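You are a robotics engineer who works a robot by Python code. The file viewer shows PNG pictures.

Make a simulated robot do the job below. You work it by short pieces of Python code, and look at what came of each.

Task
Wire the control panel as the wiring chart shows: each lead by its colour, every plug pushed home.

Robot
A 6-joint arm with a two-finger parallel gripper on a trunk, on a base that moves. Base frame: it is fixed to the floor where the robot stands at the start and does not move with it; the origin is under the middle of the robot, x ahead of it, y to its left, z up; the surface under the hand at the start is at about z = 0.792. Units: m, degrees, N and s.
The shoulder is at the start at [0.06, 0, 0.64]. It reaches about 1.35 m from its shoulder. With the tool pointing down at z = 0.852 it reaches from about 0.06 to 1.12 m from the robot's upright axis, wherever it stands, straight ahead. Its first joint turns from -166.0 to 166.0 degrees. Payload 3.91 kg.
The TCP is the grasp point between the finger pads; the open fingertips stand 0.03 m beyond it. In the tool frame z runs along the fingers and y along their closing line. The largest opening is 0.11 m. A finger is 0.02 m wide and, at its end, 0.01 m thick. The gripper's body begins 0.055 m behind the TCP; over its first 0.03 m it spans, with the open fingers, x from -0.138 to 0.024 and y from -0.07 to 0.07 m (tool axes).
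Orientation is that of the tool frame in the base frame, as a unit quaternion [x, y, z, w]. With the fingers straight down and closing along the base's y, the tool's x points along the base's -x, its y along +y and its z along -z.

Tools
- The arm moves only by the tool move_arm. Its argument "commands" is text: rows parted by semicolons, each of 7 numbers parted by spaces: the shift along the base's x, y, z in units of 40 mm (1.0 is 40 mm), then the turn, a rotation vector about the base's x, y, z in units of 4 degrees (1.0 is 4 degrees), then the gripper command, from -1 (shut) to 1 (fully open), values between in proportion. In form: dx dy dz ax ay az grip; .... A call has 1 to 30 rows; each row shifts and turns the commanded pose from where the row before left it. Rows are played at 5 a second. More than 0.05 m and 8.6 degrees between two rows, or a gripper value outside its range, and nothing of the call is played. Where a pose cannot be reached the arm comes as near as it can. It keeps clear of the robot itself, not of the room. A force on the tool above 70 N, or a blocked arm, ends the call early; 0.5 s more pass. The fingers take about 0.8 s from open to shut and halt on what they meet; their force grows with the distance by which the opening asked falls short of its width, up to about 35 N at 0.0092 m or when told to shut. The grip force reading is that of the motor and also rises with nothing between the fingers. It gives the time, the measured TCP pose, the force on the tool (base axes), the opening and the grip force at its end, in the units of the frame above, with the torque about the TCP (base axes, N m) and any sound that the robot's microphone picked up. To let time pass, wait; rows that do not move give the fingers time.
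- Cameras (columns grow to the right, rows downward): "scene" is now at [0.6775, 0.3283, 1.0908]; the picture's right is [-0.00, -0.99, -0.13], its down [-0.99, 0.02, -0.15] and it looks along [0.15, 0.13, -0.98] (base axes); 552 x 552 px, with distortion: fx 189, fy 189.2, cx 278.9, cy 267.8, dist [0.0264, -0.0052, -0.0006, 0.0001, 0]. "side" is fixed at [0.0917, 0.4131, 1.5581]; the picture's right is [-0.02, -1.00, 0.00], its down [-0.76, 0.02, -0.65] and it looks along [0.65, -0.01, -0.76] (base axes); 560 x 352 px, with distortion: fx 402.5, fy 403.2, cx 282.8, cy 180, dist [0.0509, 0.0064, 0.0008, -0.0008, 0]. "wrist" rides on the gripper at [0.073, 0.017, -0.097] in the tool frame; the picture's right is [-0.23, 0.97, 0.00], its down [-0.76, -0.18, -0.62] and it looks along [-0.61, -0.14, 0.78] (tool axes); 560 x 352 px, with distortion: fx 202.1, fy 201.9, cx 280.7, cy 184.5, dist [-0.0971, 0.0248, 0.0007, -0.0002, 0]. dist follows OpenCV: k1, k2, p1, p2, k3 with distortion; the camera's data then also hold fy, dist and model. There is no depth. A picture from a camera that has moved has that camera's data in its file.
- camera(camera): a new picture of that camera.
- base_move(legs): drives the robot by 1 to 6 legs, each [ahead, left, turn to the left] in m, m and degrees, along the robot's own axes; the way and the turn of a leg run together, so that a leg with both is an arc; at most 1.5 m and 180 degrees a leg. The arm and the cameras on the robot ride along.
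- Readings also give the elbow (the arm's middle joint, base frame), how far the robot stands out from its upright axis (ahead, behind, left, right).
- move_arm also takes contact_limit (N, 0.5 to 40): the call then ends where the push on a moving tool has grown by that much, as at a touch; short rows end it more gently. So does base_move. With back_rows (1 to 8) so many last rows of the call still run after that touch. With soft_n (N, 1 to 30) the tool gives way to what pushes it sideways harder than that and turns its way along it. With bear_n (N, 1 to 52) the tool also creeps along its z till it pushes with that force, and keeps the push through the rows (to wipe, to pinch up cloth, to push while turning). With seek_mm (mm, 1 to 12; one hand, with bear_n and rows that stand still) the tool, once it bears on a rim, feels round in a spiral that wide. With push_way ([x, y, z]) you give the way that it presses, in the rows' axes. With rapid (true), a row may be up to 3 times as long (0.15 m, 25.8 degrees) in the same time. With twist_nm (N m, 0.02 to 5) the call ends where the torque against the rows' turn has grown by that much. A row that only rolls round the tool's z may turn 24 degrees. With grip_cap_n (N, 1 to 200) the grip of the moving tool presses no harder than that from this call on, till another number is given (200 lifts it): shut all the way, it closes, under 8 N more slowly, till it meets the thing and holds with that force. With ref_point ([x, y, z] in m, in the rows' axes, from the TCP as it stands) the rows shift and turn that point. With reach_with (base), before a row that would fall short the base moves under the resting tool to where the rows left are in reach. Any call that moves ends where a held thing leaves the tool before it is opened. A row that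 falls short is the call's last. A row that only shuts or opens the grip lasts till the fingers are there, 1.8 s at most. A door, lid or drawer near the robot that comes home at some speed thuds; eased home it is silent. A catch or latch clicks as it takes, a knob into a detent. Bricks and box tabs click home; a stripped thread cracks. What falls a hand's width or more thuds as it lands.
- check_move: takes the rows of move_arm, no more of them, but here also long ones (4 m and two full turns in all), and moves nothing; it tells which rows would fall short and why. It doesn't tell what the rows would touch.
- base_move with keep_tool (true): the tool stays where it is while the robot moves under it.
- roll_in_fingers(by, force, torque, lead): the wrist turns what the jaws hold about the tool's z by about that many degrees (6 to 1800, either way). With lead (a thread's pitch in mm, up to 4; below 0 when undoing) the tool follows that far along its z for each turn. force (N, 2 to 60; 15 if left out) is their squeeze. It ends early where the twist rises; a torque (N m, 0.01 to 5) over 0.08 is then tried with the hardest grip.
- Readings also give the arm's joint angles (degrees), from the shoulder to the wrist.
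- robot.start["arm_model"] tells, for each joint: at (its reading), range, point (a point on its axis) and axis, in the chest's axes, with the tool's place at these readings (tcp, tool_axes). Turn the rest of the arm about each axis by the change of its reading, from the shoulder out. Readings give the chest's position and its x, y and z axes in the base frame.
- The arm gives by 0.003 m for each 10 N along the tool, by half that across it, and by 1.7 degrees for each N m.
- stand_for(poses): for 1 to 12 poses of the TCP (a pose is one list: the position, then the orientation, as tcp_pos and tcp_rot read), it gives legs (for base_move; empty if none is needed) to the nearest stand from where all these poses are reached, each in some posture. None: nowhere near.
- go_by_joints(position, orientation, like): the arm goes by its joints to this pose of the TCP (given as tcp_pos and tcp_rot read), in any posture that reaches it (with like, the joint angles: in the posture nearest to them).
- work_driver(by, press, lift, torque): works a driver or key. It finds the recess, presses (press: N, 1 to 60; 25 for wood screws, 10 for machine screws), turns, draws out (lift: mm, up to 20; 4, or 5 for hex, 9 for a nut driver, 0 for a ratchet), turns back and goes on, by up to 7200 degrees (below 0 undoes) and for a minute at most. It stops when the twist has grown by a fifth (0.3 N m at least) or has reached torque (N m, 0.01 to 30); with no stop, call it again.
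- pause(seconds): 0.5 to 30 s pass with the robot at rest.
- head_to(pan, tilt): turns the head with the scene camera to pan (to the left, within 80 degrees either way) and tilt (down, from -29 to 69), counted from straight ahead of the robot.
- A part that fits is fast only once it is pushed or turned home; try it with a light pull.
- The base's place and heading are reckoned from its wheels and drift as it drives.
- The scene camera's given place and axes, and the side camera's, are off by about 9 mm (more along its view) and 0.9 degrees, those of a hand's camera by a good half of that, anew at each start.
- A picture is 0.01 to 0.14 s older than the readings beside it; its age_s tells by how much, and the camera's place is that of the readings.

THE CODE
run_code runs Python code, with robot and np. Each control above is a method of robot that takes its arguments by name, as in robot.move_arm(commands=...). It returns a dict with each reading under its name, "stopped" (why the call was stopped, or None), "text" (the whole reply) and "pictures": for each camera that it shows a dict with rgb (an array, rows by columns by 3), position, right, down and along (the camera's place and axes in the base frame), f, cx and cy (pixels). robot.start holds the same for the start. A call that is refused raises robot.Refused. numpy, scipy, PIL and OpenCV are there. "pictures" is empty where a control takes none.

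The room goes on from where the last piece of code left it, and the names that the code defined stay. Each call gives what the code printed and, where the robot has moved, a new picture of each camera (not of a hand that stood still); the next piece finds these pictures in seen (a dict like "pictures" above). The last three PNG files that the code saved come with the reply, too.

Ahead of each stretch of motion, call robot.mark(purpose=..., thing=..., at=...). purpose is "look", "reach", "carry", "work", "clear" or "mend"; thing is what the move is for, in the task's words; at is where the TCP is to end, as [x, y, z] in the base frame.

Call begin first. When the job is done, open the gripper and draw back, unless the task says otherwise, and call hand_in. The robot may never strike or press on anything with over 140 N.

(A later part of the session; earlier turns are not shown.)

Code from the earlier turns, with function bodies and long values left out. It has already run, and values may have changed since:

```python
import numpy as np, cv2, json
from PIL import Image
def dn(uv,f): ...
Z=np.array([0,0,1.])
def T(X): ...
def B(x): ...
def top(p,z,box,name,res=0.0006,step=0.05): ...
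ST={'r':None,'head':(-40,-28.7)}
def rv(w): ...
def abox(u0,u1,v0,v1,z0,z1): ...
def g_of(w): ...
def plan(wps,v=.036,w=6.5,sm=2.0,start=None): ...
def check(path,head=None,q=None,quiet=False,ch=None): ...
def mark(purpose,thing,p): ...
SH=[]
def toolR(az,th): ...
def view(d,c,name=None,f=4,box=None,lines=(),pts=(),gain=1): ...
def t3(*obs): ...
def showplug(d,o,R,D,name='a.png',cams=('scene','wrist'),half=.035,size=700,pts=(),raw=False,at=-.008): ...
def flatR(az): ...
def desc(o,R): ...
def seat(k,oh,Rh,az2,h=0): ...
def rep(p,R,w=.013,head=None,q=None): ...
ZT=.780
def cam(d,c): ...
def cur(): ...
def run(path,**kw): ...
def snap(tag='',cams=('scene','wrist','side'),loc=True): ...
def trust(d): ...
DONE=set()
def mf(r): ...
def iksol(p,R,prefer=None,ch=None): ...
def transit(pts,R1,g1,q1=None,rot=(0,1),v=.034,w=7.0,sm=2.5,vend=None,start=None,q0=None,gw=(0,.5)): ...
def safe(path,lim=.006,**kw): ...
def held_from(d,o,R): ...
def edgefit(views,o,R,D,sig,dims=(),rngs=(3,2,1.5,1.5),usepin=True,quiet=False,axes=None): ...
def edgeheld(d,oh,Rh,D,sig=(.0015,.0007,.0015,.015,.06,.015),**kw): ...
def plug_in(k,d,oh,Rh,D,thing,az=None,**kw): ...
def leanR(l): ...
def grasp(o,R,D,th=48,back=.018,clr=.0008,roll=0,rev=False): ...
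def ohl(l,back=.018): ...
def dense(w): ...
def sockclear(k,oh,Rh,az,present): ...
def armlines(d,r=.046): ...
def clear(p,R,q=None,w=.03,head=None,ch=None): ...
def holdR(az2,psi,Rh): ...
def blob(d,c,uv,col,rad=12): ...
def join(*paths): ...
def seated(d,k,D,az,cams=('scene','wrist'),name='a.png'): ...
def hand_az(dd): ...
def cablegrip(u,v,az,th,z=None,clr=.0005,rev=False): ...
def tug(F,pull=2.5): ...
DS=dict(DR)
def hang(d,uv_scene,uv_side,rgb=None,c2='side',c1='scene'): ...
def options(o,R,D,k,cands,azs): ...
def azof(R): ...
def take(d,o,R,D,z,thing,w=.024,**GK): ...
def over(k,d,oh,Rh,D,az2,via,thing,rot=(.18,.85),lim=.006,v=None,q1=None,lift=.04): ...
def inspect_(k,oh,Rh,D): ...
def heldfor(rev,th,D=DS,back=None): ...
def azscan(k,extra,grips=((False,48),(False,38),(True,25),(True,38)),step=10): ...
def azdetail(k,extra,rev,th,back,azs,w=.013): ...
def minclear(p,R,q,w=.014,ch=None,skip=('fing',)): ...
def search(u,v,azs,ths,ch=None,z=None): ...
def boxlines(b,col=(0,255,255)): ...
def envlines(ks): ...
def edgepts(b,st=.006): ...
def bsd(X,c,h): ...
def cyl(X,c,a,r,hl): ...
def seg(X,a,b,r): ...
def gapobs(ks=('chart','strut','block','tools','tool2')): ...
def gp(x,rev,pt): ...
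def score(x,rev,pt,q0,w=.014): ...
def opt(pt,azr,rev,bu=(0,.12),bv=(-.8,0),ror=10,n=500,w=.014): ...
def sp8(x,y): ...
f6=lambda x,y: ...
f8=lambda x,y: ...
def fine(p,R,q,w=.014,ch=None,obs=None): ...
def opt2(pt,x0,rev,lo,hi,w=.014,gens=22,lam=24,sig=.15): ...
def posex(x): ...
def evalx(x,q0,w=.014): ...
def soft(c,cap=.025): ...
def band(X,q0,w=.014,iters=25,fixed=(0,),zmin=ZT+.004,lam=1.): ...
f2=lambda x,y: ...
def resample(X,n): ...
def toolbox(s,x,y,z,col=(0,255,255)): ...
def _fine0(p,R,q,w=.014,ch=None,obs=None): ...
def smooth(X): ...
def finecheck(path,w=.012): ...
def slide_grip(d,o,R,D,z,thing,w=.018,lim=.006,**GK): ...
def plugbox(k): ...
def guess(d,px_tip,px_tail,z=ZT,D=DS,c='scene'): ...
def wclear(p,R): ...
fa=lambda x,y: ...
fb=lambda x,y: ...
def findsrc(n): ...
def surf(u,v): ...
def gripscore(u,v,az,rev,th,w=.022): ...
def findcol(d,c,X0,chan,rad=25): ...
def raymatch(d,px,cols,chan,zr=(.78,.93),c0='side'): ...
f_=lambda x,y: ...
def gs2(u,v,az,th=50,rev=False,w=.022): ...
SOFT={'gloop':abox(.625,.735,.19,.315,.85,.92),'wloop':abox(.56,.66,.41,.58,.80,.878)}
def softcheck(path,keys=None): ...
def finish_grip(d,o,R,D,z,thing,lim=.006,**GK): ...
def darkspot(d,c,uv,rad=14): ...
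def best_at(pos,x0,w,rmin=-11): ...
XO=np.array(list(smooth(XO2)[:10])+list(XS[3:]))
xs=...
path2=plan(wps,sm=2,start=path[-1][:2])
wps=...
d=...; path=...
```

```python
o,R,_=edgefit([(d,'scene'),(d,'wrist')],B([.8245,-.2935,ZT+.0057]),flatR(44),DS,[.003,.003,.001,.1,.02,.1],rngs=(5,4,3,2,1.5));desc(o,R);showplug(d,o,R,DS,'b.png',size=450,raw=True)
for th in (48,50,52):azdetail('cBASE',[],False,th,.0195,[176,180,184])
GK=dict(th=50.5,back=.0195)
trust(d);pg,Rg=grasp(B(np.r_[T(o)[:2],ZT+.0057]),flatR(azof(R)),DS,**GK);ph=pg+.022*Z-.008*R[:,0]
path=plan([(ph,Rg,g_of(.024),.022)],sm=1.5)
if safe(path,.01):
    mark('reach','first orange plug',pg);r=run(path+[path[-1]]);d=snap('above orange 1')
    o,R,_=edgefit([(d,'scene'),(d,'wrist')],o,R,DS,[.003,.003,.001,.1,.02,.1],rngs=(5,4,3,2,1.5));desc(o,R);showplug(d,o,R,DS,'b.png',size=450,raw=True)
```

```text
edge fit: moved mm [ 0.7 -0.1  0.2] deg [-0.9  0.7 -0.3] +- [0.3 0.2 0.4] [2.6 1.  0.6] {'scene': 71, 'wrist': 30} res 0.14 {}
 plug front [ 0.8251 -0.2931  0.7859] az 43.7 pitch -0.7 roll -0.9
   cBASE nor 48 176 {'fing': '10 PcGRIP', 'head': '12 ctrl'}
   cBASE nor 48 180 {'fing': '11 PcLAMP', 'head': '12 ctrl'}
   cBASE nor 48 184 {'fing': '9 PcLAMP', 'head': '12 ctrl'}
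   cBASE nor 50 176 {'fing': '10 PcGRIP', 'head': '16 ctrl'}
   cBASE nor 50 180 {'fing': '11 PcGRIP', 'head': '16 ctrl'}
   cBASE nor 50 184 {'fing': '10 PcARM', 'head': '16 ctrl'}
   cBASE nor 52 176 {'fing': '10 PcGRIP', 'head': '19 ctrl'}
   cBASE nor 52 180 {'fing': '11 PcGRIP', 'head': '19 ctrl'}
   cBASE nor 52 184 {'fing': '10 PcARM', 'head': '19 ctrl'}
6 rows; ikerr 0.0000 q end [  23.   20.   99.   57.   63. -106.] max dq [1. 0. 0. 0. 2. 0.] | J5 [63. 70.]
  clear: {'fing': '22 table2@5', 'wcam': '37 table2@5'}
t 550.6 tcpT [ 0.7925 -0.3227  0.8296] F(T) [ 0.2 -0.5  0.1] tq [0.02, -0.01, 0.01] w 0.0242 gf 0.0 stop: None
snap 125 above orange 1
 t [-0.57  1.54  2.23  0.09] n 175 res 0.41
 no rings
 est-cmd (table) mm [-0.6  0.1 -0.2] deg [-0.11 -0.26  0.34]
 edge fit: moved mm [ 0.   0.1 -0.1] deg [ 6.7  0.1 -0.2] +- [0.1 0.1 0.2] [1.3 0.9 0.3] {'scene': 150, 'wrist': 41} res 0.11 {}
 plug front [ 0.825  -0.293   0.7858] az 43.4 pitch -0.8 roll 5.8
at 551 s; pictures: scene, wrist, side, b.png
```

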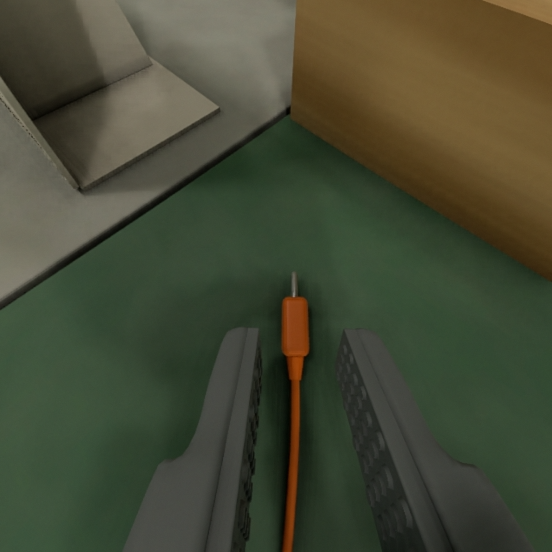

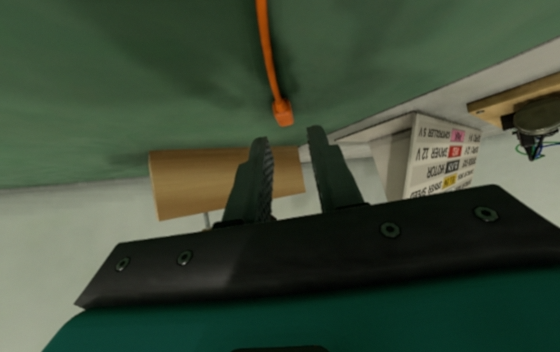

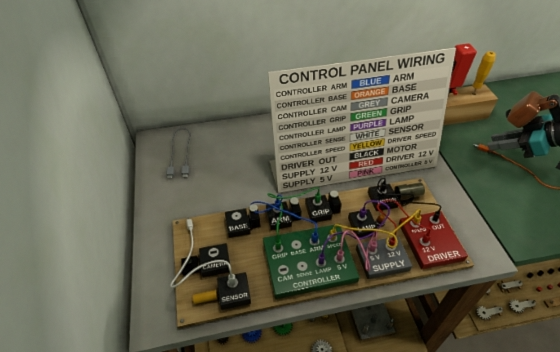

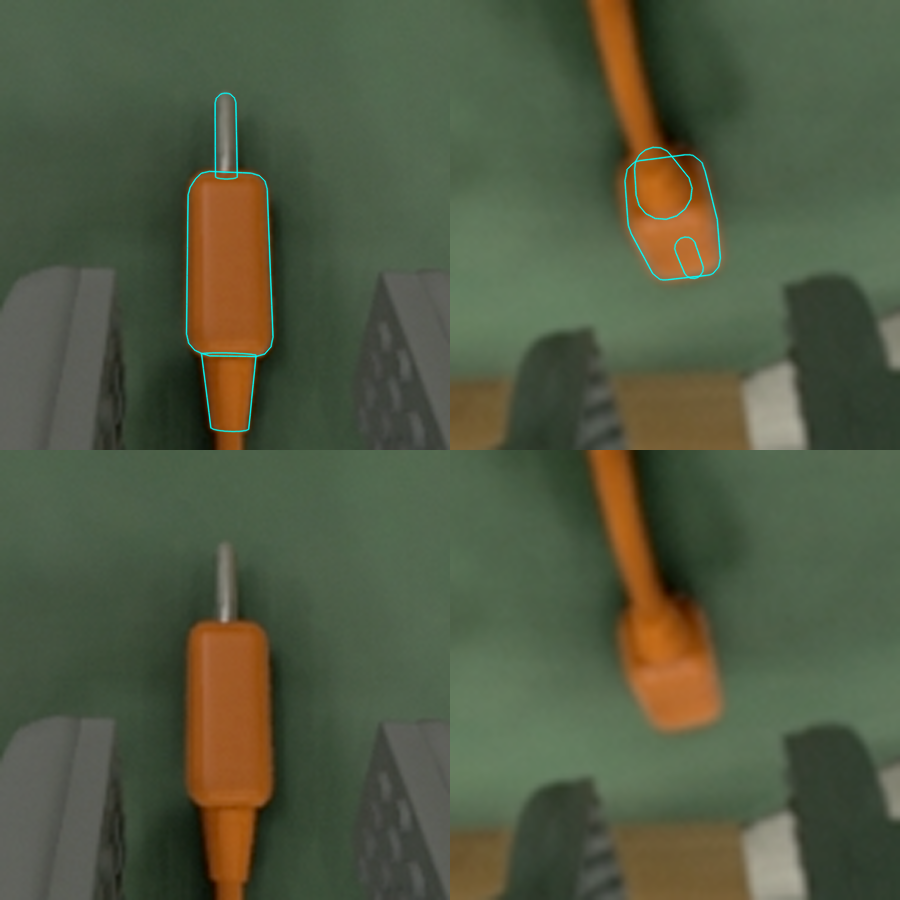

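```python
x=take(d,o,R,DS,ZT+.0003,'first orange plug',w=.023,**GK)
if x:
    d,oh,Rh=x
    trust(d);p0,R0=cur();Rd=holdR(178,26,Rh);pe=B([.755,.465,1.165])
    wps=[(p0+B([-.004,-.004,.04]),R0,-1,.014),(B([.73,-.38,1.0]),toolR(48,42),-1,.032),(B([.68,-.39,1.18]),toolR(60,25),-1,.03),(B([.64,-.24,1.275]),toolR(90,8),-1,.028),(B([.61,.05,1.285]),holdR(135,35,Rh),-1,.034),(B([.63,.31,1.275]),holdR(168,28,Rh),-1,.032),(B([.715,.43,1.225]),Rd,-1,.022),(pe,Rd,-1,.012)]
    path=plan(wps,sm=4)
    if .009<ST['r']['grip_width']<.0118 and safe(path,.009):
        mark('carry','orange lead',pe);r=run(path+[path[-1]]*2);d=snap('orange hang')
```

```text
4 rows; ikerr 0.0000 q end [  22.   21.  100.   59.   62. -108.] max dq [0. 0. 0. 0. 1. 0.] | J5 [62. 63.]
  clear: {'fing': '1 table2@3', 'body': '44 table2@3', 'wcam': '16 table2@3'}
t 552.5 tcpT [ 0.7989 -0.3173  0.8085] F(T) [ 0.2  0.8 -0.2] tq [0.0, -0.03, 0.03] w 0.0108 gf 35.0 stop: None
    mean force: [-0.03, 0.03, 0.0]
snap 126 first orange plug closed
 t [-0.57  1.25  2.24  0.02] n 181 res 0.19
 no rings
 est-cmd (table) mm [-0.1 -0.1  0.6] deg [ 0.05 -0.08 -0.16]
 held [-5.7  0.  42.4] lean 50.6
 edge fit: moved mm [ 0.2 -0.1  0.6] deg [ 0.1  1.4 -0.1] +- [0.1 0.1 0.1] [0.6 0.6 0.2] {'scene': 143, 'wrist': 13} res 0.18 {}
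 in hand [-6.3 -0.1 42.2] lean 52.0 side -0.1 roll -0.1 tip [-14.9  -0.1  53.2]
56 rows; ikerr 0.0022 q end [ -48.   26.   47.   -9.   97. -143.] max dq [4. 2. 4. 3. 4. 3.] | J5 [ 62. 115.]
  clear: {'fing': '3 table2@0', 'body': '46 table2@0', 'wcam': '18 table2@0'}
NOT SAFE 0.002219894580984552 []
at 553 s; pictures: scene, wrist, side, a.png
```

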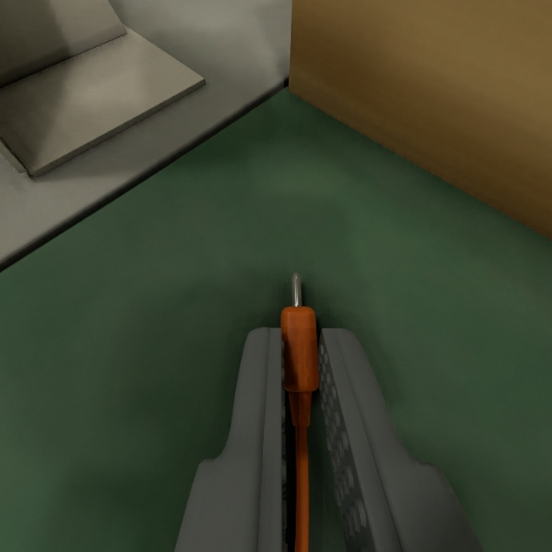

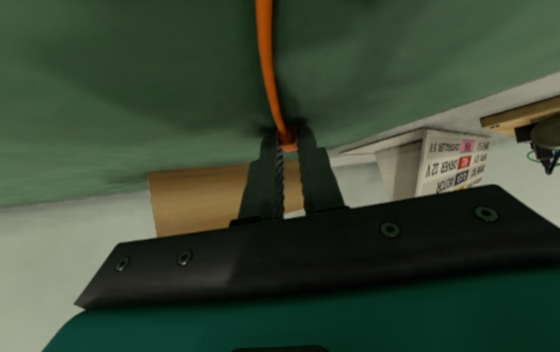

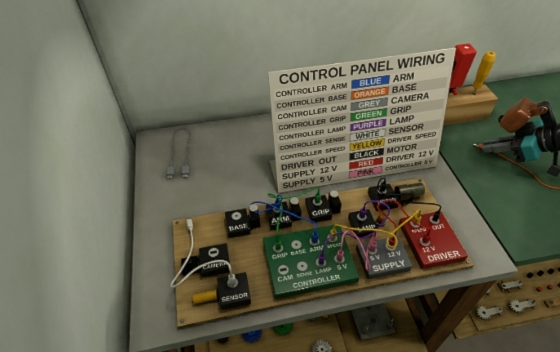

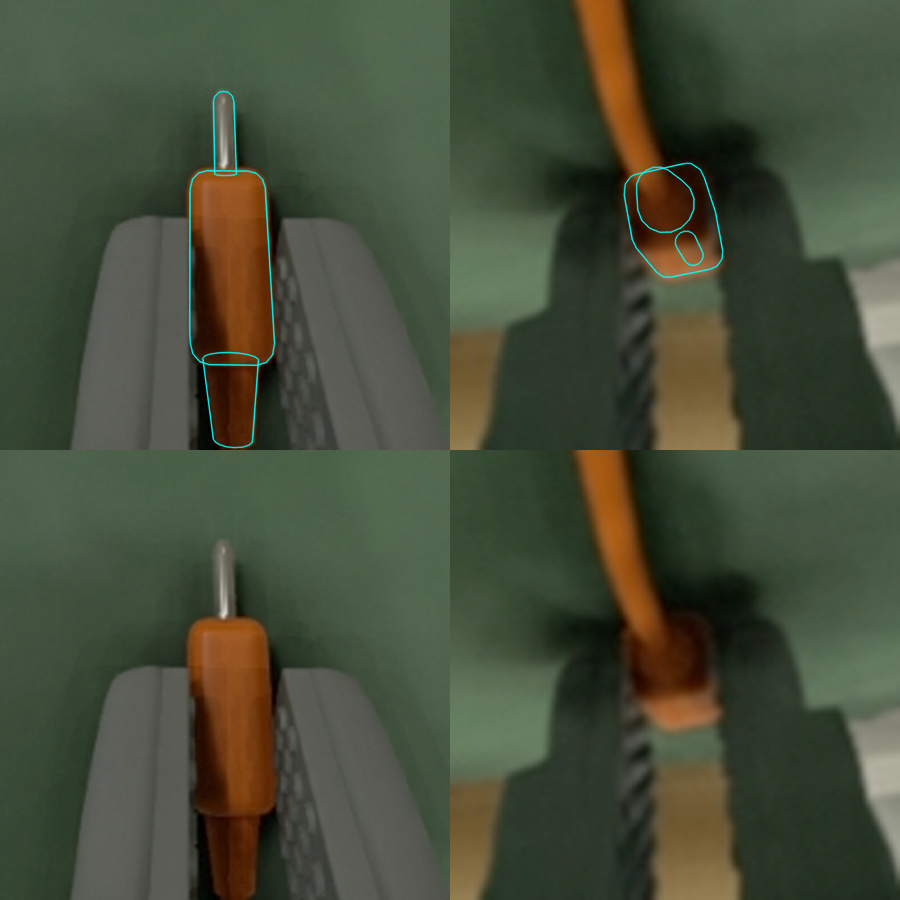

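```python
def outR(p,az,lean):
    e=np.r_[p[:2]-[.06,0],0];e/=np.linalg.norm(e);return rv(np.cross(e,Z)*np.radians(lean))@toolR(az,0)
oh=np.array([-.006,-.0001,.0424]);Rh=leanR(50.8)
trust(d);p0,R0=cur();Rd=holdR(178,24,Rh);pe=B([.755,.465,1.165])
W=lambda x,az,l,v:(B(x),outR(B(x),az,l),-1,v)
wps=[(p0+B([-.004,-.004,.04]),R0,-1,.014),(B([.73,-.38,1.0]),toolR(42,40),-1,.032),W([.675,-.39,1.18],55,20,.03),W([.63,-.24,1.272],85,20,.028),W([.61,.05,1.282],130,18,.034),W([.63,.31,1.272],165,18,.032),W([.715,.43,1.22],177,17,.022),(pe,Rd,-1,.012)]
path=plan(wps,sm=4)
if safe(path,.009):
    mark('carry','orange lead',pe);r=run(path+[path[-1]]*2);d=snap('orange hang')
```

```text
56 rows; ikerr 0.0000 q end [ -48.   25.   48.  -10.   95. -143.] max dq [3. 2. 2. 6. 2. 3.] | J5 [62. 95.]
  clear: {'fing': '3 table2@0', 'body': '46 table2@0', 'wcam': '18 table2@0'}
t 565.9 tcpT [0.7556 0.4666 1.1652] F(T) [-0.4 -0.  -0.5] tq [0.02, 0.0, 0.01] w 0.0108 gf 35.1 stop: None
    mean force: [-0.35, -0.02, -0.22]
snap 127 orange hang
 t [-0.53 -1.58  1.47 -0.04] n 198 res 0.14
 rings 0 + 4 bad 0 shift [-0.2 -0.5 -0.1 -0.4  0.2 -0.4] res 0.4
 est-cmd (table) mm [ 0.4  0.6 -0.2] deg [0.08 0.13 0.16]
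at 566 s; pictures: scene, wrist, side
```

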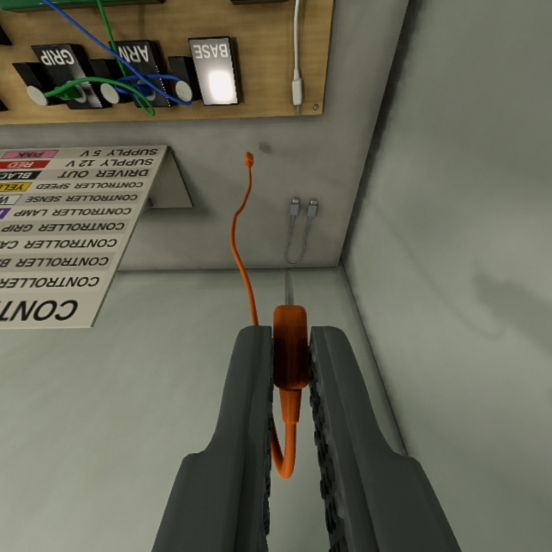

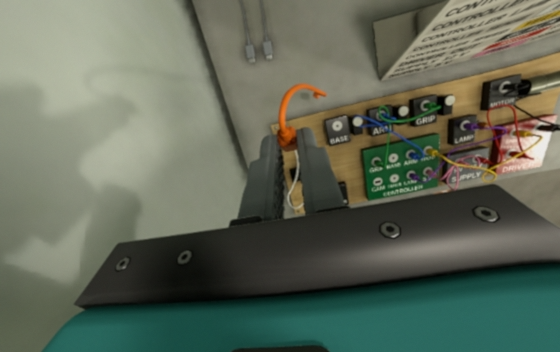

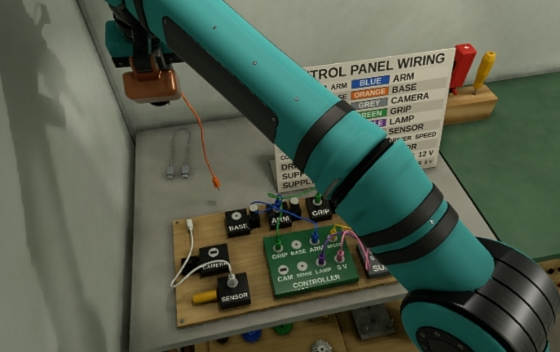

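```python
def colspot(d,c,uv,chan,rad=25):
    img=d[c]['rgb'].astype('f4');m0=np.clip(img@np.array(chan,'f4'),0,None);m=cv2.GaussianBlur(m0,(0,0),2.);yy,xx=np.mgrid[:m.shape[0],:m.shape[1]];m=np.where(np.hypot(xx-uv[0],yy-uv[1])<rad,m,-1);i=np.unravel_index(m.argmax(),m.shape)
    k=(np.hypot(xx-i[1],yy-i[0])<6);w_=np.clip(m0-.4*m0[k].max(),0,None)*k;return np.array([(w_*xx).sum(),(w_*yy).sum()])/w_.sum()
for i in range(3):
    d=snap('orange hang %d'%i);a=colspot(d,'scene',(265,165),(1,-1.2,0),35);b=colspot(d,'side',(205,180),(1,-1.2,0),25);X,e=t3((cam(d,'scene'),a),(cam(d,'side'),b));print(X,e,a,b)
Image.fromarray(np.hstack([view(d,'scene',None,6,(220,110,320,210),gain=1.3),view(d,'side',None,6,(150,130,250,230),gain=1.3)])).save('a.png')
```

```text
snap 128 orange hang 0
 t [-0.53 -1.58  1.47 -0.04] n 198 res 0.15
 rings 0 + 4 bad 0 shift [-0.3 -0.5 -0.1 -0.5  0.3 -0.4] res 0.4
 est-cmd (table) mm [0.1 0.6 0.1] deg [0.09 0.12 0.16]
[0.803  0.4485 0.852 ] [array([ 0., -0.]), array([ 0., -0.])] [272.0461 171.863 ] [199.6243 178.7479]
snap 129 orange hang 1
 t [-0.52 -1.58  1.47 -0.04] n 198 res 0.15
 rings 0 + 3 bad 0 shift [-0.3 -0.5 -0.1 -0.5  0.3 -0.4] res 0.4
 est-cmd (table) mm [0.  0.6 0. ] deg [0.09 0.12 0.16]
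[0.803  0.4485 0.852 ] [array([ 0., -0.]), array([ 0., -0.])] [272.0423 171.8894] [199.621  178.7518]
snap 130 orange hang 2
 t [-0.53 -1.58  1.47 -0.04] n 198 res 0.14
 rings 0 + 3 bad 0 shift [-0.3 -0.5 -0.1 -0.5  0.3 -0.5] res 0.5
 est-cmd (table) mm [0.  0.6 0. ] deg [0.09 0.12 0.15]
[0.8031 0.4485 0.852 ] [array([ 0.1, -0. ]), array([ 0., -0.])] [272.0044 171.972 ] [199.6101 178.7257]
at 569 s; pictures: a.png
```

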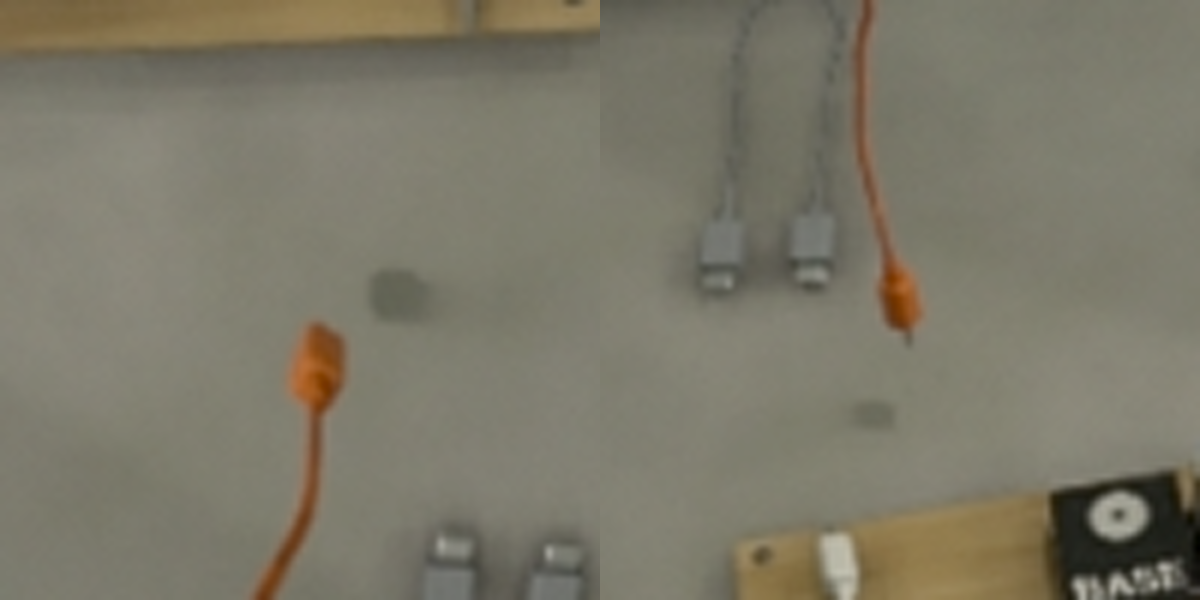

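```python
trust(d);p0,R0=cur();A2=180
sh=B([.818-X[0],.468-X[1],0]);dz=X[2]-.027-ZT
ps,Rs=seat('cBASE',oh,Rh,A2);pe=ps+(DS['Lp']+.014)*Z;print(T(pe),T(sh),dz)
p2=p0+sh-(dz+.004)*Z
wps=[(p0+sh-(dz-.014)*Z,R0,-1,.010),(p2,R0,-1,.008),(p2+B([-.046,-.04,-.025]),holdR(178,22,Rh),-1,.018),(B([.655,.375,1.02]),holdR(178,15,Rh),-1,.024),(B([.60,.295,.955]),holdR(179,6,Rh),-1,.024),(pe+.03*Z,Rs,-1,.02),(pe,Rs,-1,.012)]
path=plan(wps,sm=2);softcheck(path)
if safe(path,.008):
    mark('carry','first orange plug',pe);r=run(path+[path[-1]]);d,o2,R2=inspect_('cBASE',oh,Rh,DS)
```

```text
[0.5869 0.2647 0.8784] [0.0149 0.0195 0.    ] 0.04499213634326826
  soft: {'gloop': '-14 fing@25', 'wloop': '93 body@27'}
28 rows; ikerr 0.0000 q end [ -46.   -7.  123.  -37.   36. -120.] max dq [0. 2. 5. 3. 3. 2.] | J5 [36. 95.]
  clear: {'fing': '15 PcARM@26', 'head': '45 ctrl@27'}
t 574.8 tcpT [0.5855 0.2653 0.8792] F(T) [-0.3  0.1 -0.5] tq [0.0, -0.01, -0.02] w 0.0108 gf 35.2 stop: None
snap 131 above cBASE
 t [ 0.21 -1.53  1.57 -0.21] n 198 res 0.21
 rings 1 + 2 bad 0 shift [-0.2 -0.1 -1.2  1.4 -0.6 -0.1] res 0.7
 est-cmd (table) mm [-0.4  0.1  0.2] deg [-0.01 -0.19 -0.3 ]
 edge fit: moved mm [0.  0.3 0.7] deg [-0.2 -4.3  0. ] +- [0.  0.1 0.2] [0.7 0.9 0.2] {'scene': 153, 'wrist': 12} res 0.12 {}
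 in hand [-6.6  0.2 42. ] lean 46.5 side 0.0 roll 0.2 tip [-16.2   0.2  52.1]
tip-socket [-2.0018 -0.318  14.2548] prior tip [-14.8  -0.1  53.2]
at 575 s; pictures: scene, wrist, side, a.png
```

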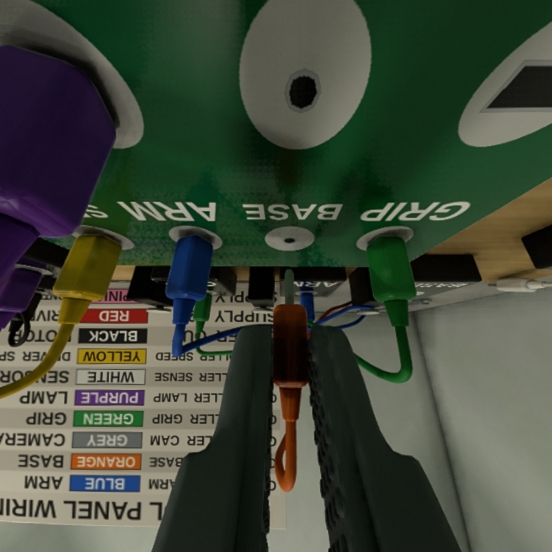

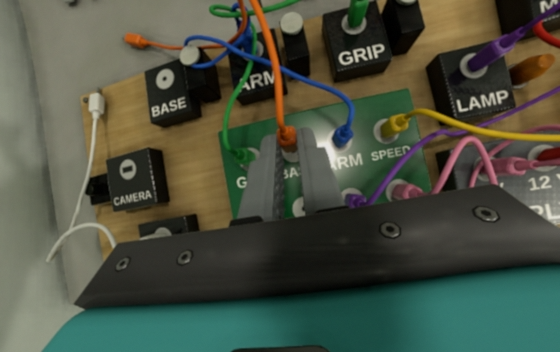

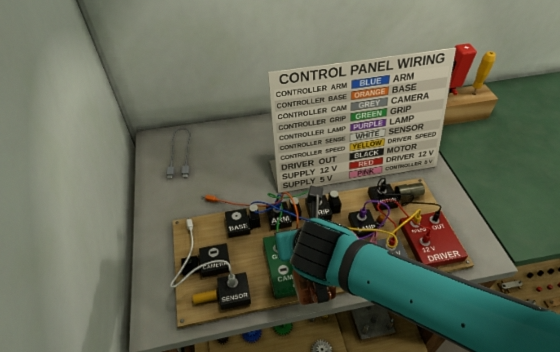

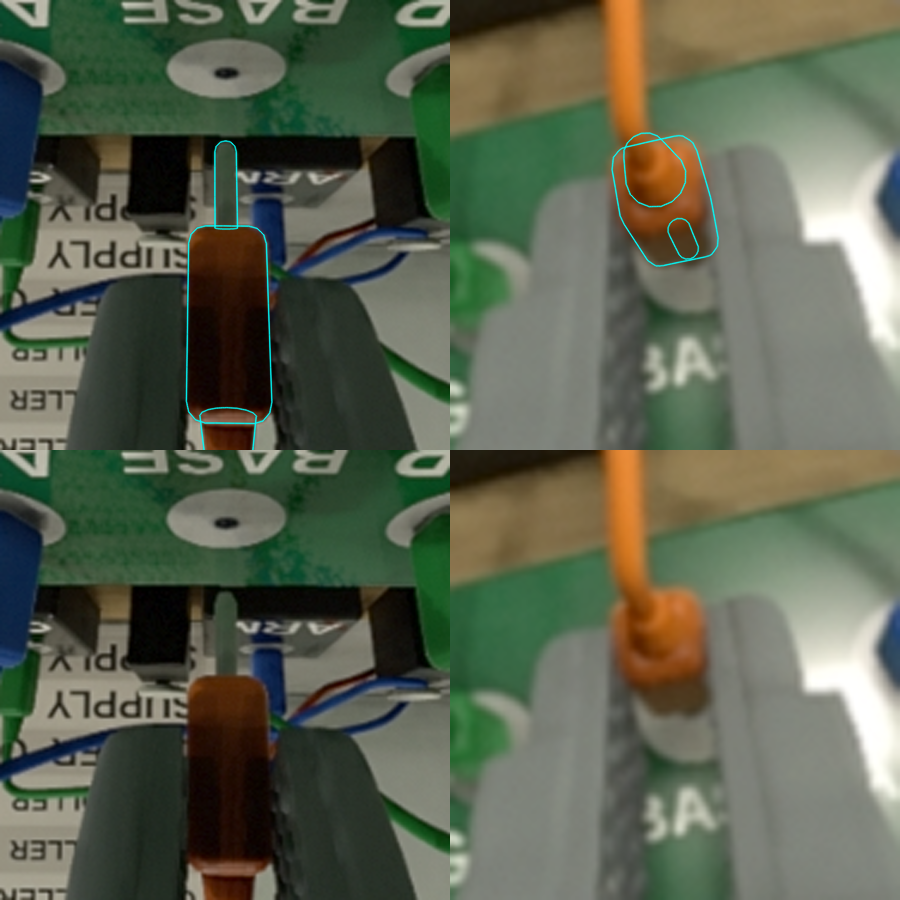

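```python
Rh=leanR(49.3);oh=np.array([-.0156,.0001,.0526])-Rh[:,0]*DS['Lp'];rep(*seat('cBASE',oh,Rh,A2),.018)
r=plug_in('cBASE', d, oh, Rh, DS, 'orange plug in controller BASE',az=A2,w=.018,back=.035,up=.03)
print(DONE);d=SH[-1]
if r:seated(d,'cBASE',DS,A2);view(d,'wrist','b.png',f=6,box=(100,0,330,160),gain=1.3)
```

```text
q [ -46.   -6.  126.  -43.   33. -114.] err 0.0000 {'fing': '7 ctrl', 'body': '27 PcLAMP', 'head': '15 ctrl'}
shift [  0.1   0.1 -28.8]
t 576.4 tcpT [0.588  0.2644 0.8617] F(T) [2.8 1.4 1.8] tq [0.11, -0.15, 0.09] w 0.0108 gf 34.7 stop: None
    mean force: [2.24, 2.27, 1.25]
   F [2.6 1.8 1.2] front h 12.0 []
t 578.5 tcpT [0.5857 0.2653 0.8502] F(T) [ 0.3 -1.  11.3] tq [0.04, -0.37, -0.02] w 0.0108 gf 35.5 stop: None
    mean force: [1.8, -0.75, 11.37]
    heard: snap
   F [ 1.6 -1.1 11.4] front h 0.7 ['heard: snap']
t 579.6 tcpT [0.586  0.2653 0.8504] F(T) [ 1.8 -1.1  4. ] tq [-0.04, -0.22, -0.05] w 0.0108 gf 34.9 stop: None
    mean force: [1.51, -1.14, 3.13]
   pull [ 1.3 -1.4  3.1] rose 0.2 []
t 580.5 tcpT [0.5863 0.2654 0.8506] F(T) [ 0.5 -1.9 -1.9] tq [-0.1, -0.06, -0.03] w 0.0108 gf 34.8 stop: None
    mean force: [0.32, -1.67, -1.26]
   pull [-0.  -1.7 -1.3] rose 0.2 []
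t 581.4 tcpT [0.5863 0.2654 0.8506] F(T) [ 0.6 -0.4 -0.1] tq [0.02, 0.01, 0.0] w 0.0178 gf 0.1 stop: None
t 583.1 tcpT [0.5638 0.2658 0.9068] F(T) [-0.2  0.2 -0.4] tq [0.01, -0.01, 0.02] w 0.0178 gf 0.1 stop: None
snap 132 left cBASE
 t [-0.53 -1.44  1.39  0.07] n 198 res 0.47
 rings 3 + 2 bad 0 shift [-0.2  0.   0.4  0.6 -0.9 -1.4] res 0.2
 est-cmd (table) mm [-0.3  0.1  0.3] deg [0.17 0.09 0.09]
{'GRIP', 'cLAMP', 'd12V', 'cGRIP', 'MOTOR', 'cBASE', 'c5V', 'cSPEED', 'ARM', 'SENSOR', 's12V', 'dSPEED', 'cARM', 's5V', 'dOUT', 'LAMP'}
 edge fit: moved mm [-0.7 -0.2 -0. ] deg [-0.4  0.2 -0.8] +- [0.2 0.1 0.3] [2.  1.  0.5] {'scene': 81, 'wrist': 28} res 0.22 {}
cBASE front face over the socket, mm [0.  0.2 0.7]
at 583 s; pictures: scene, wrist, side, a.png, b.png
```

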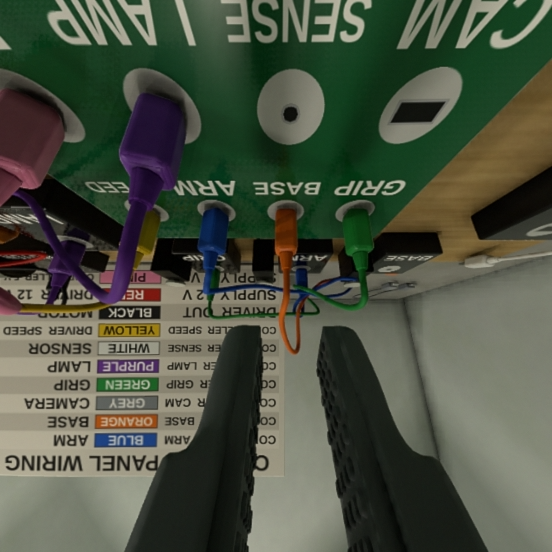

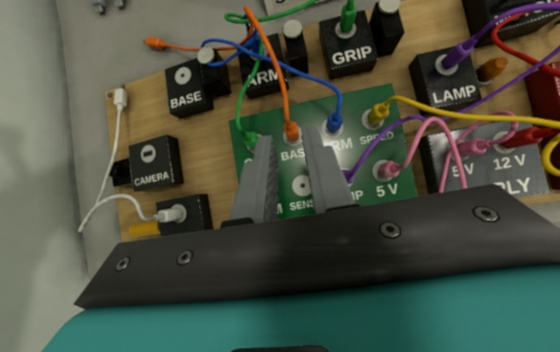

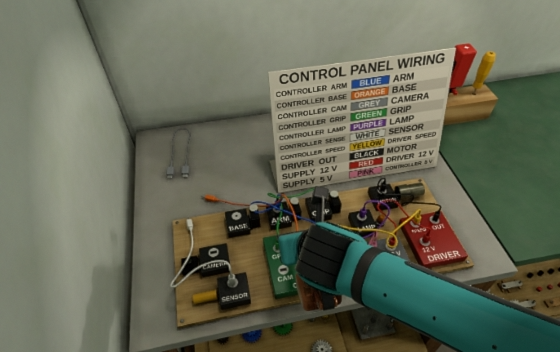

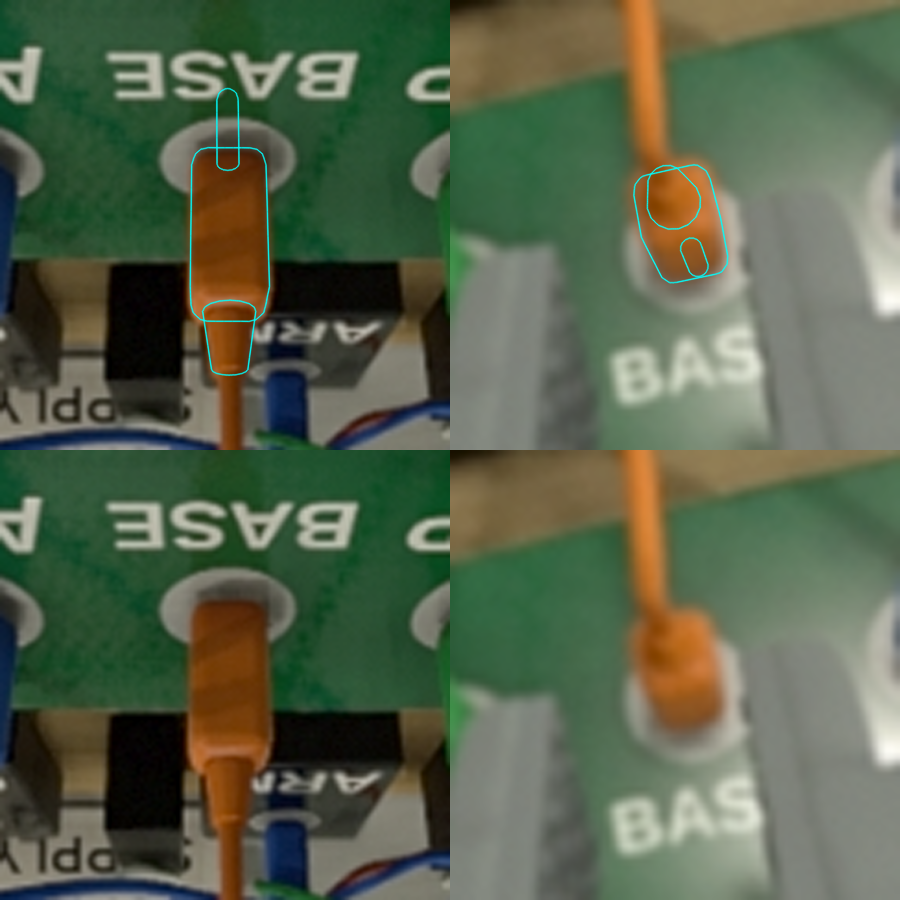

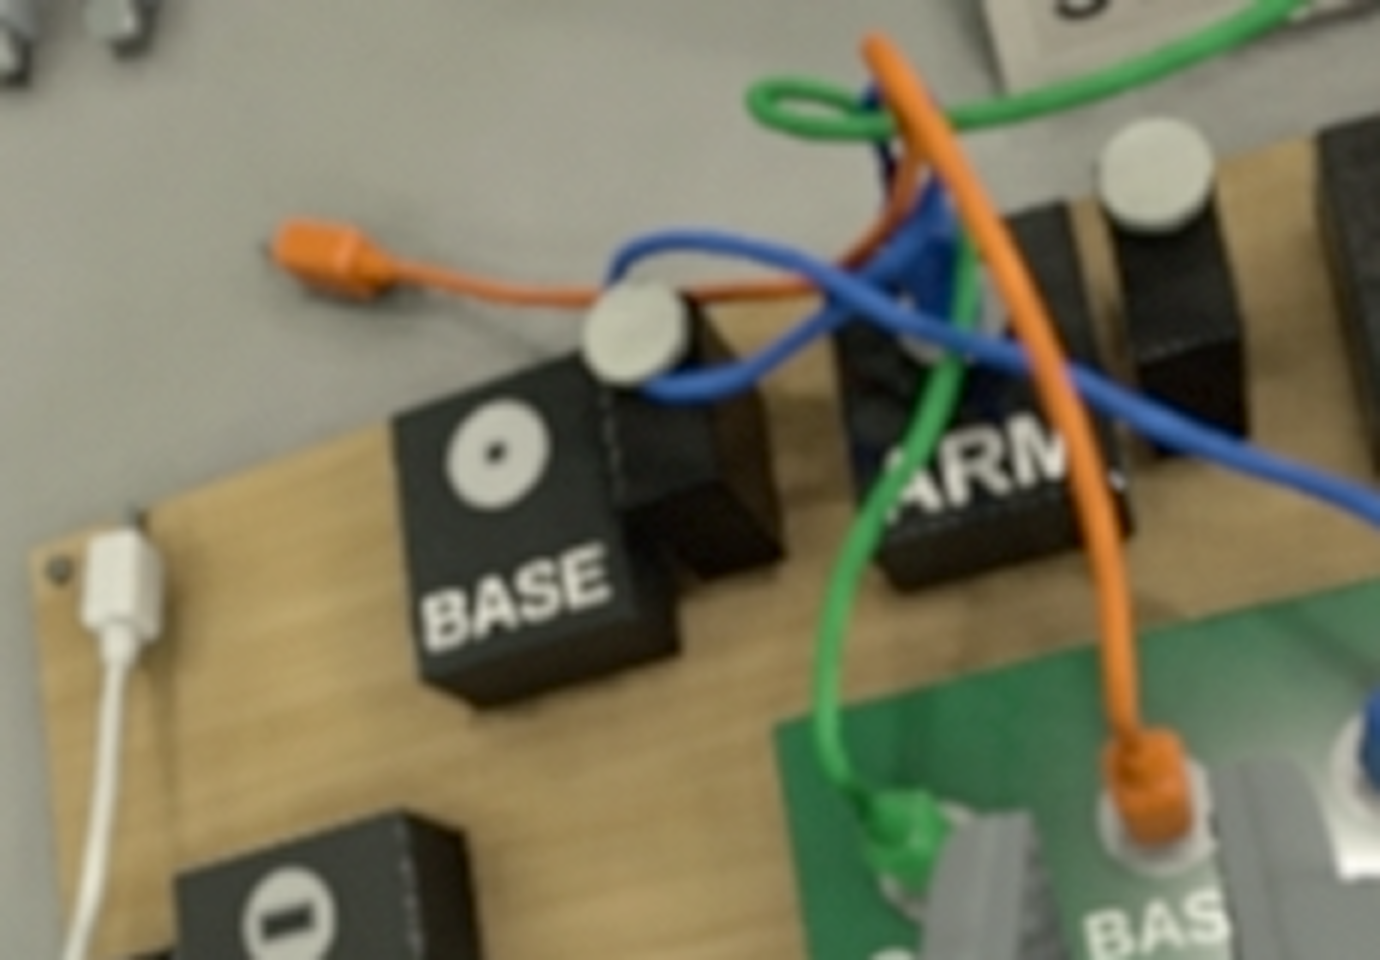

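```python
d=snap('orange 2')
f_=lambda x,y:np.array([100,0])+dn((x,y),6)
o,R=guess(d,f_(258,247),f_(395,272),c='wrist');desc(o,R)
o,R,_=edgefit([(d,'wrist'),(d,'side')],o,R,DS,[.004,.004,.001,.2,.05,.1],rngs=(3,2,1.5));desc(o,R);showplug(d,o,R,DS,cams=('wrist','side'),size=450,raw=True)
az=azof(R)
for daz in (-12,-6,0):
  for rev,ths in ((False,(26,30,33,36,40)),(True,(20,26,32))):
    out=[]
    for th in ths:
        pg,Rg=grasp(B(np.r_[T(o)[:2],ZT+.0057]),flatR(az+daz),DS,th=th,back=.022 if rev else .019,rev=rev);so=iksol(pg,Rg)
        if not so:out.append('%d:noik'%th);continue
        c=clear(pg,Rg,so[0],.02);c.pop('fing');m=min(c,key=lambda k:c[k][0]);out.append('%d:%.0f %s/%s'%(th,c[m][0]*1000,m,c[m][1]))
    print(daz,'rev' if rev else 'nor',out)
for th in (28,31,34):azdetail('BASE',[],False,th,.0205,[10,25,40,55])
```

```text
snap 133 orange 2
 t [-0.54 -1.39  1.38  0.03] n 198 res 0.47
 rings 3 + 2 bad 0 shift [-0.2  0.   0.4  0.5 -0.8 -1.5] res 0.4
 est-cmd (table) mm [-0.3  0.2  0.3] deg [0.16 0.09 0.08]
 plug front [0.7998 0.4432 0.7857] az 61.4 pitch 0.0 roll 0.0
 edge fit: moved mm [0.8 0.4 0.2] deg [ 6.5  1.7 -4.6] +- [1.1 0.6 0.9] [9.4 2.4 1.9] {'wrist': 32, 'side': 21} res 0.22 {}
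 plug front [0.7998 0.4441 0.7859] az 56.9 pitch -1.9 roll 6.4
-12 nor ['26:19 wcam/sv3', '30:10 wcam/sv3', '33:3 wcam/sv3', '36:-4 wcam/sv3', '40:-9 wcam/sv3']
-12 rev ['20:-3 head/sv3', '26:-7 head/sv3', '32:-11 head/baseb']
-6 nor ['26:19 wcam/sv3', '30:10 wcam/sv3', '33:3 wcam/sv3', '36:-4 wcam/sv3', '40:-14 wcam/sv3']
-6 rev ['20:-3 head/sv3', '26:-7 head/sv3', '32:-11 head/baseb']
0 nor ['26:19 wcam/sv3', '30:10 wcam/sv3', '33:3 wcam/sv3', '36:-3 wcam/sv3', '40:-7 wcam/sv3']
0 rev ['20:-3 head/sv3', '26:-7 head/sv3', '32:-11 head/baseb']
   BASE nor 28 10 {'fing': '12 sv3', 'head': '5 table'}
   BASE nor 28 25 {'fing': '12 sv3', 'head': '5 table'}
   BASE nor 28 40 {'fing': '14 sv3', 'head': '5 table'}
   BASE nor 28 55 {'fing': '16 sv3', 'wrist': '14 wallL', 'head': '-5 board'}
   BASE nor 31 10 {'fing': '12 sv3', 'head': '13 table'}
   BASE nor 31 25 {'fing': '12 sv3', 'head': '13 table'}
   BASE nor 31 40 {'fing': '14 sv3', 'head': '13 table'}
   BASE nor 31 55 {'fing': '16 sv3', 'wrist': '19 wallL', 'head': '1 board'}
   BASE nor 34 10 {'fing': '12 sv3', 'head': '18 table'}
   BASE nor 34 25 {'fing': '12 sv3', 'head': '18 table'}
   BASE nor 34 40 {'fing': '14 sv3', 'head': '18 table'}
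   BASE nor 34 55 {'fing': '16 sv3', 'head': '7 board'}
at 583 s; pictures: a.png
```

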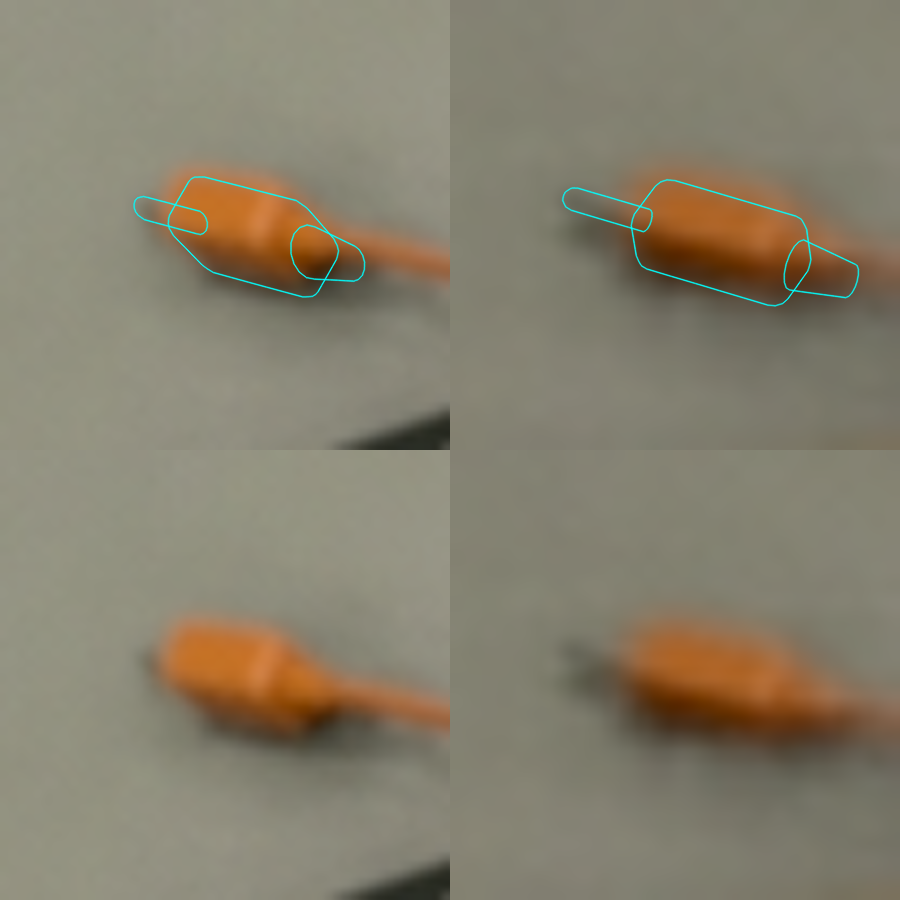

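```python
SOFT['gloop']=abox(.60,.76,.19,.345,.84,.90)
GK=dict(th=30.5,back=.0205)
o=B([.8,.444,ZT+.0057]);R=flatR(59)
pg,Rg=grasp(o,R,DS,**GK);ph=pg+.04*Z
trust(SH[132]);p0,R0=cur()
path=transit([B([.555,.275,.96]),B([.63,.36,.985]),B([.74,.415,.94]),ph+.02*Z,ph],Rg,g_of(.023),rot=(.1,.8),v=[.026,.034,.034,.026,.014],w=8)
softcheck(path)
if safe(path,.012):
    mark('reach','second orange plug',ph);r=run(path+[path[-1]]);d=snap('above orange 2')
    o,R,_=edgefit([(d,'scene'),(d,'wrist')],o,R,DS,[.004,.004,.001,.25,.06,.1],rngs=(8,6,4,3,2,1.5));desc(o,R);showplug(d,o,R,DS,size=450,raw=True)
```

```text
soft: {'gloop': '-14 wcam@26', 'wloop': '50 body@26'}
27 rows; ikerr 0.0000 q end [-38.  18.  93.  23.  44. -45.] max dq [1. 2. 3. 4. 2. 5.] | J5 [39. 52.]
  clear: {'fing': '32 PcLAMP@0', 'wcam': '40 PARM@26'}
t 589.0 tcpT [0.7853 0.4227 0.8503] F(T) [-0.8  0.3  0. ] tq [-0.01, 0.0, 0.01] w 0.0218 gf 0.0 stop: None
snap 134 above orange 2
 t [-1.27  0.93  2.08 -0.06] n 188 res 0.29
 no rings
 est-cmd (table) mm [-0.4  0.6 -1. ] deg [-0.3   0.35  0.23]
 edge fit: moved mm [ 1.6 -0.  -0.4] deg [ 9.5  6.9 -1.9] +- [0.1 0.1 0.3] [1.3 1.2 0.3] {'scene': 128, 'wrist': 54} res 0.08 {}
 plug front [0.8008 0.4454 0.7853] az 57.7 pitch -7.0 roll 9.3
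at 589 s; pictures: scene, wrist, side, a.png
```

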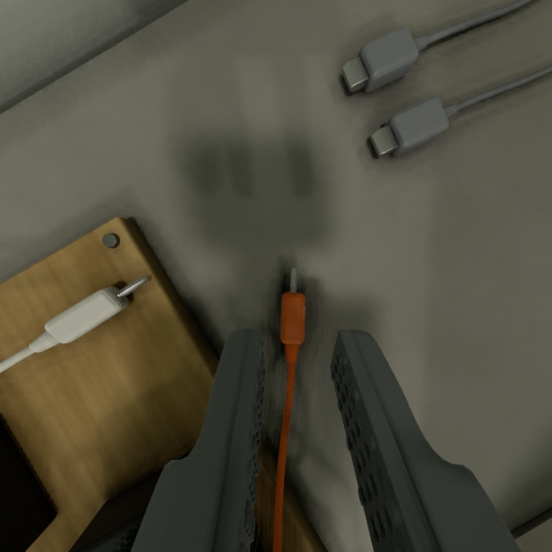

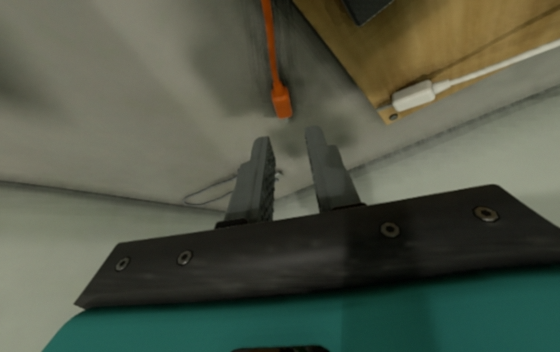

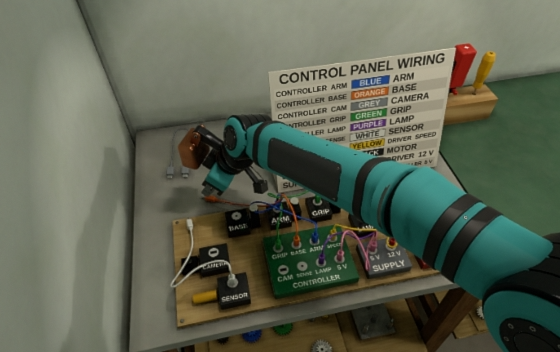

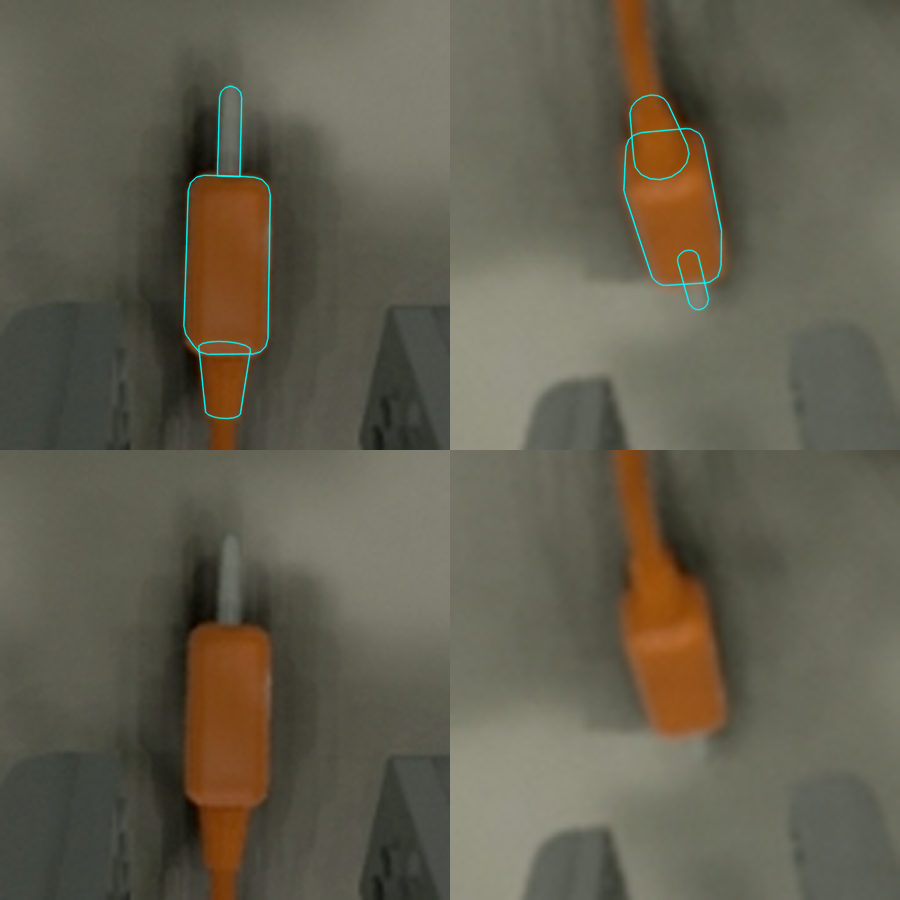

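```python
trust(d);of=B(np.r_[T(o)[:2],ZT+.0057]);Rf=flatR(azof(R));pg,Rg=grasp(of,Rf,DS,th=30,back=.021,clr=.0014);w=.023
path=plan([(pg+.012*Z,Rg,g_of(w),.018),(pg,Rg,g_of(w),.008)],sm=1.5)
if safe(path,.008):
    mark('reach','second orange plug',pg);r=run(path+[(pg,Rg,g_of(w)),(pg,Rg,-1),(pg,Rg,-1)]);print(mf(r))
    d=snap('orange 2 closed');oh,Rh=held_from(d,o,R);o2,R2=edgeheld(d,oh,Rh,DS,sig=(.003,.0005,.001,.03,.08,.02),rngs=(6,4,3,2,1.5));showplug(d,d['p']+d['R']@o2,d['R']@R2,DS,size=450,raw=True)
```

```text
5 rows; ikerr 0.0000 q end [-39.  19.  96.  23.  40. -45.] max dq [0. 0. 1. 0. 2. 0.] | J5 [40. 44.]
  clear: {'fing': '1 table@4', 'body': '34 baseb@4', 'wcam': '10 sv3@4'}
t 590.9 tcpT [0.7877 0.4219 0.8128] F(T) [-0.5  0.3 -0.1] tq [0.03, -0.02, 0.01] w 0.0111 gf 35.5 stop: None
    mean force: [0.19, 0.05, 0.01]
[0.1961 0.0118 0.01  ]
snap 135 orange 2 closed
 t [-1.12  1.01  2.13 -0.04] n 192 res 0.26
 no rings
 est-cmd (table) mm [ 0.6 -1.1  0.5] deg [ 0.06 -0.2  -0.05]
 held [-10.3   0.   37.9] lean 37.2
 edge fit: moved mm [-0.4 -0.3  0.6] deg [ 1.8 -0.8 -0.2] +- [0.1 0.1 0.2] [1.1 0.9 0.2] {'scene': 174, 'wrist': 12} res 0.20 {}
 in hand [-10.3  -0.3  37.2] lean 36.4 side -0.3 roll -1.8 tip [-21.6  -0.4  45.5]
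at 591 s; pictures: scene, wrist, side, a.png
```

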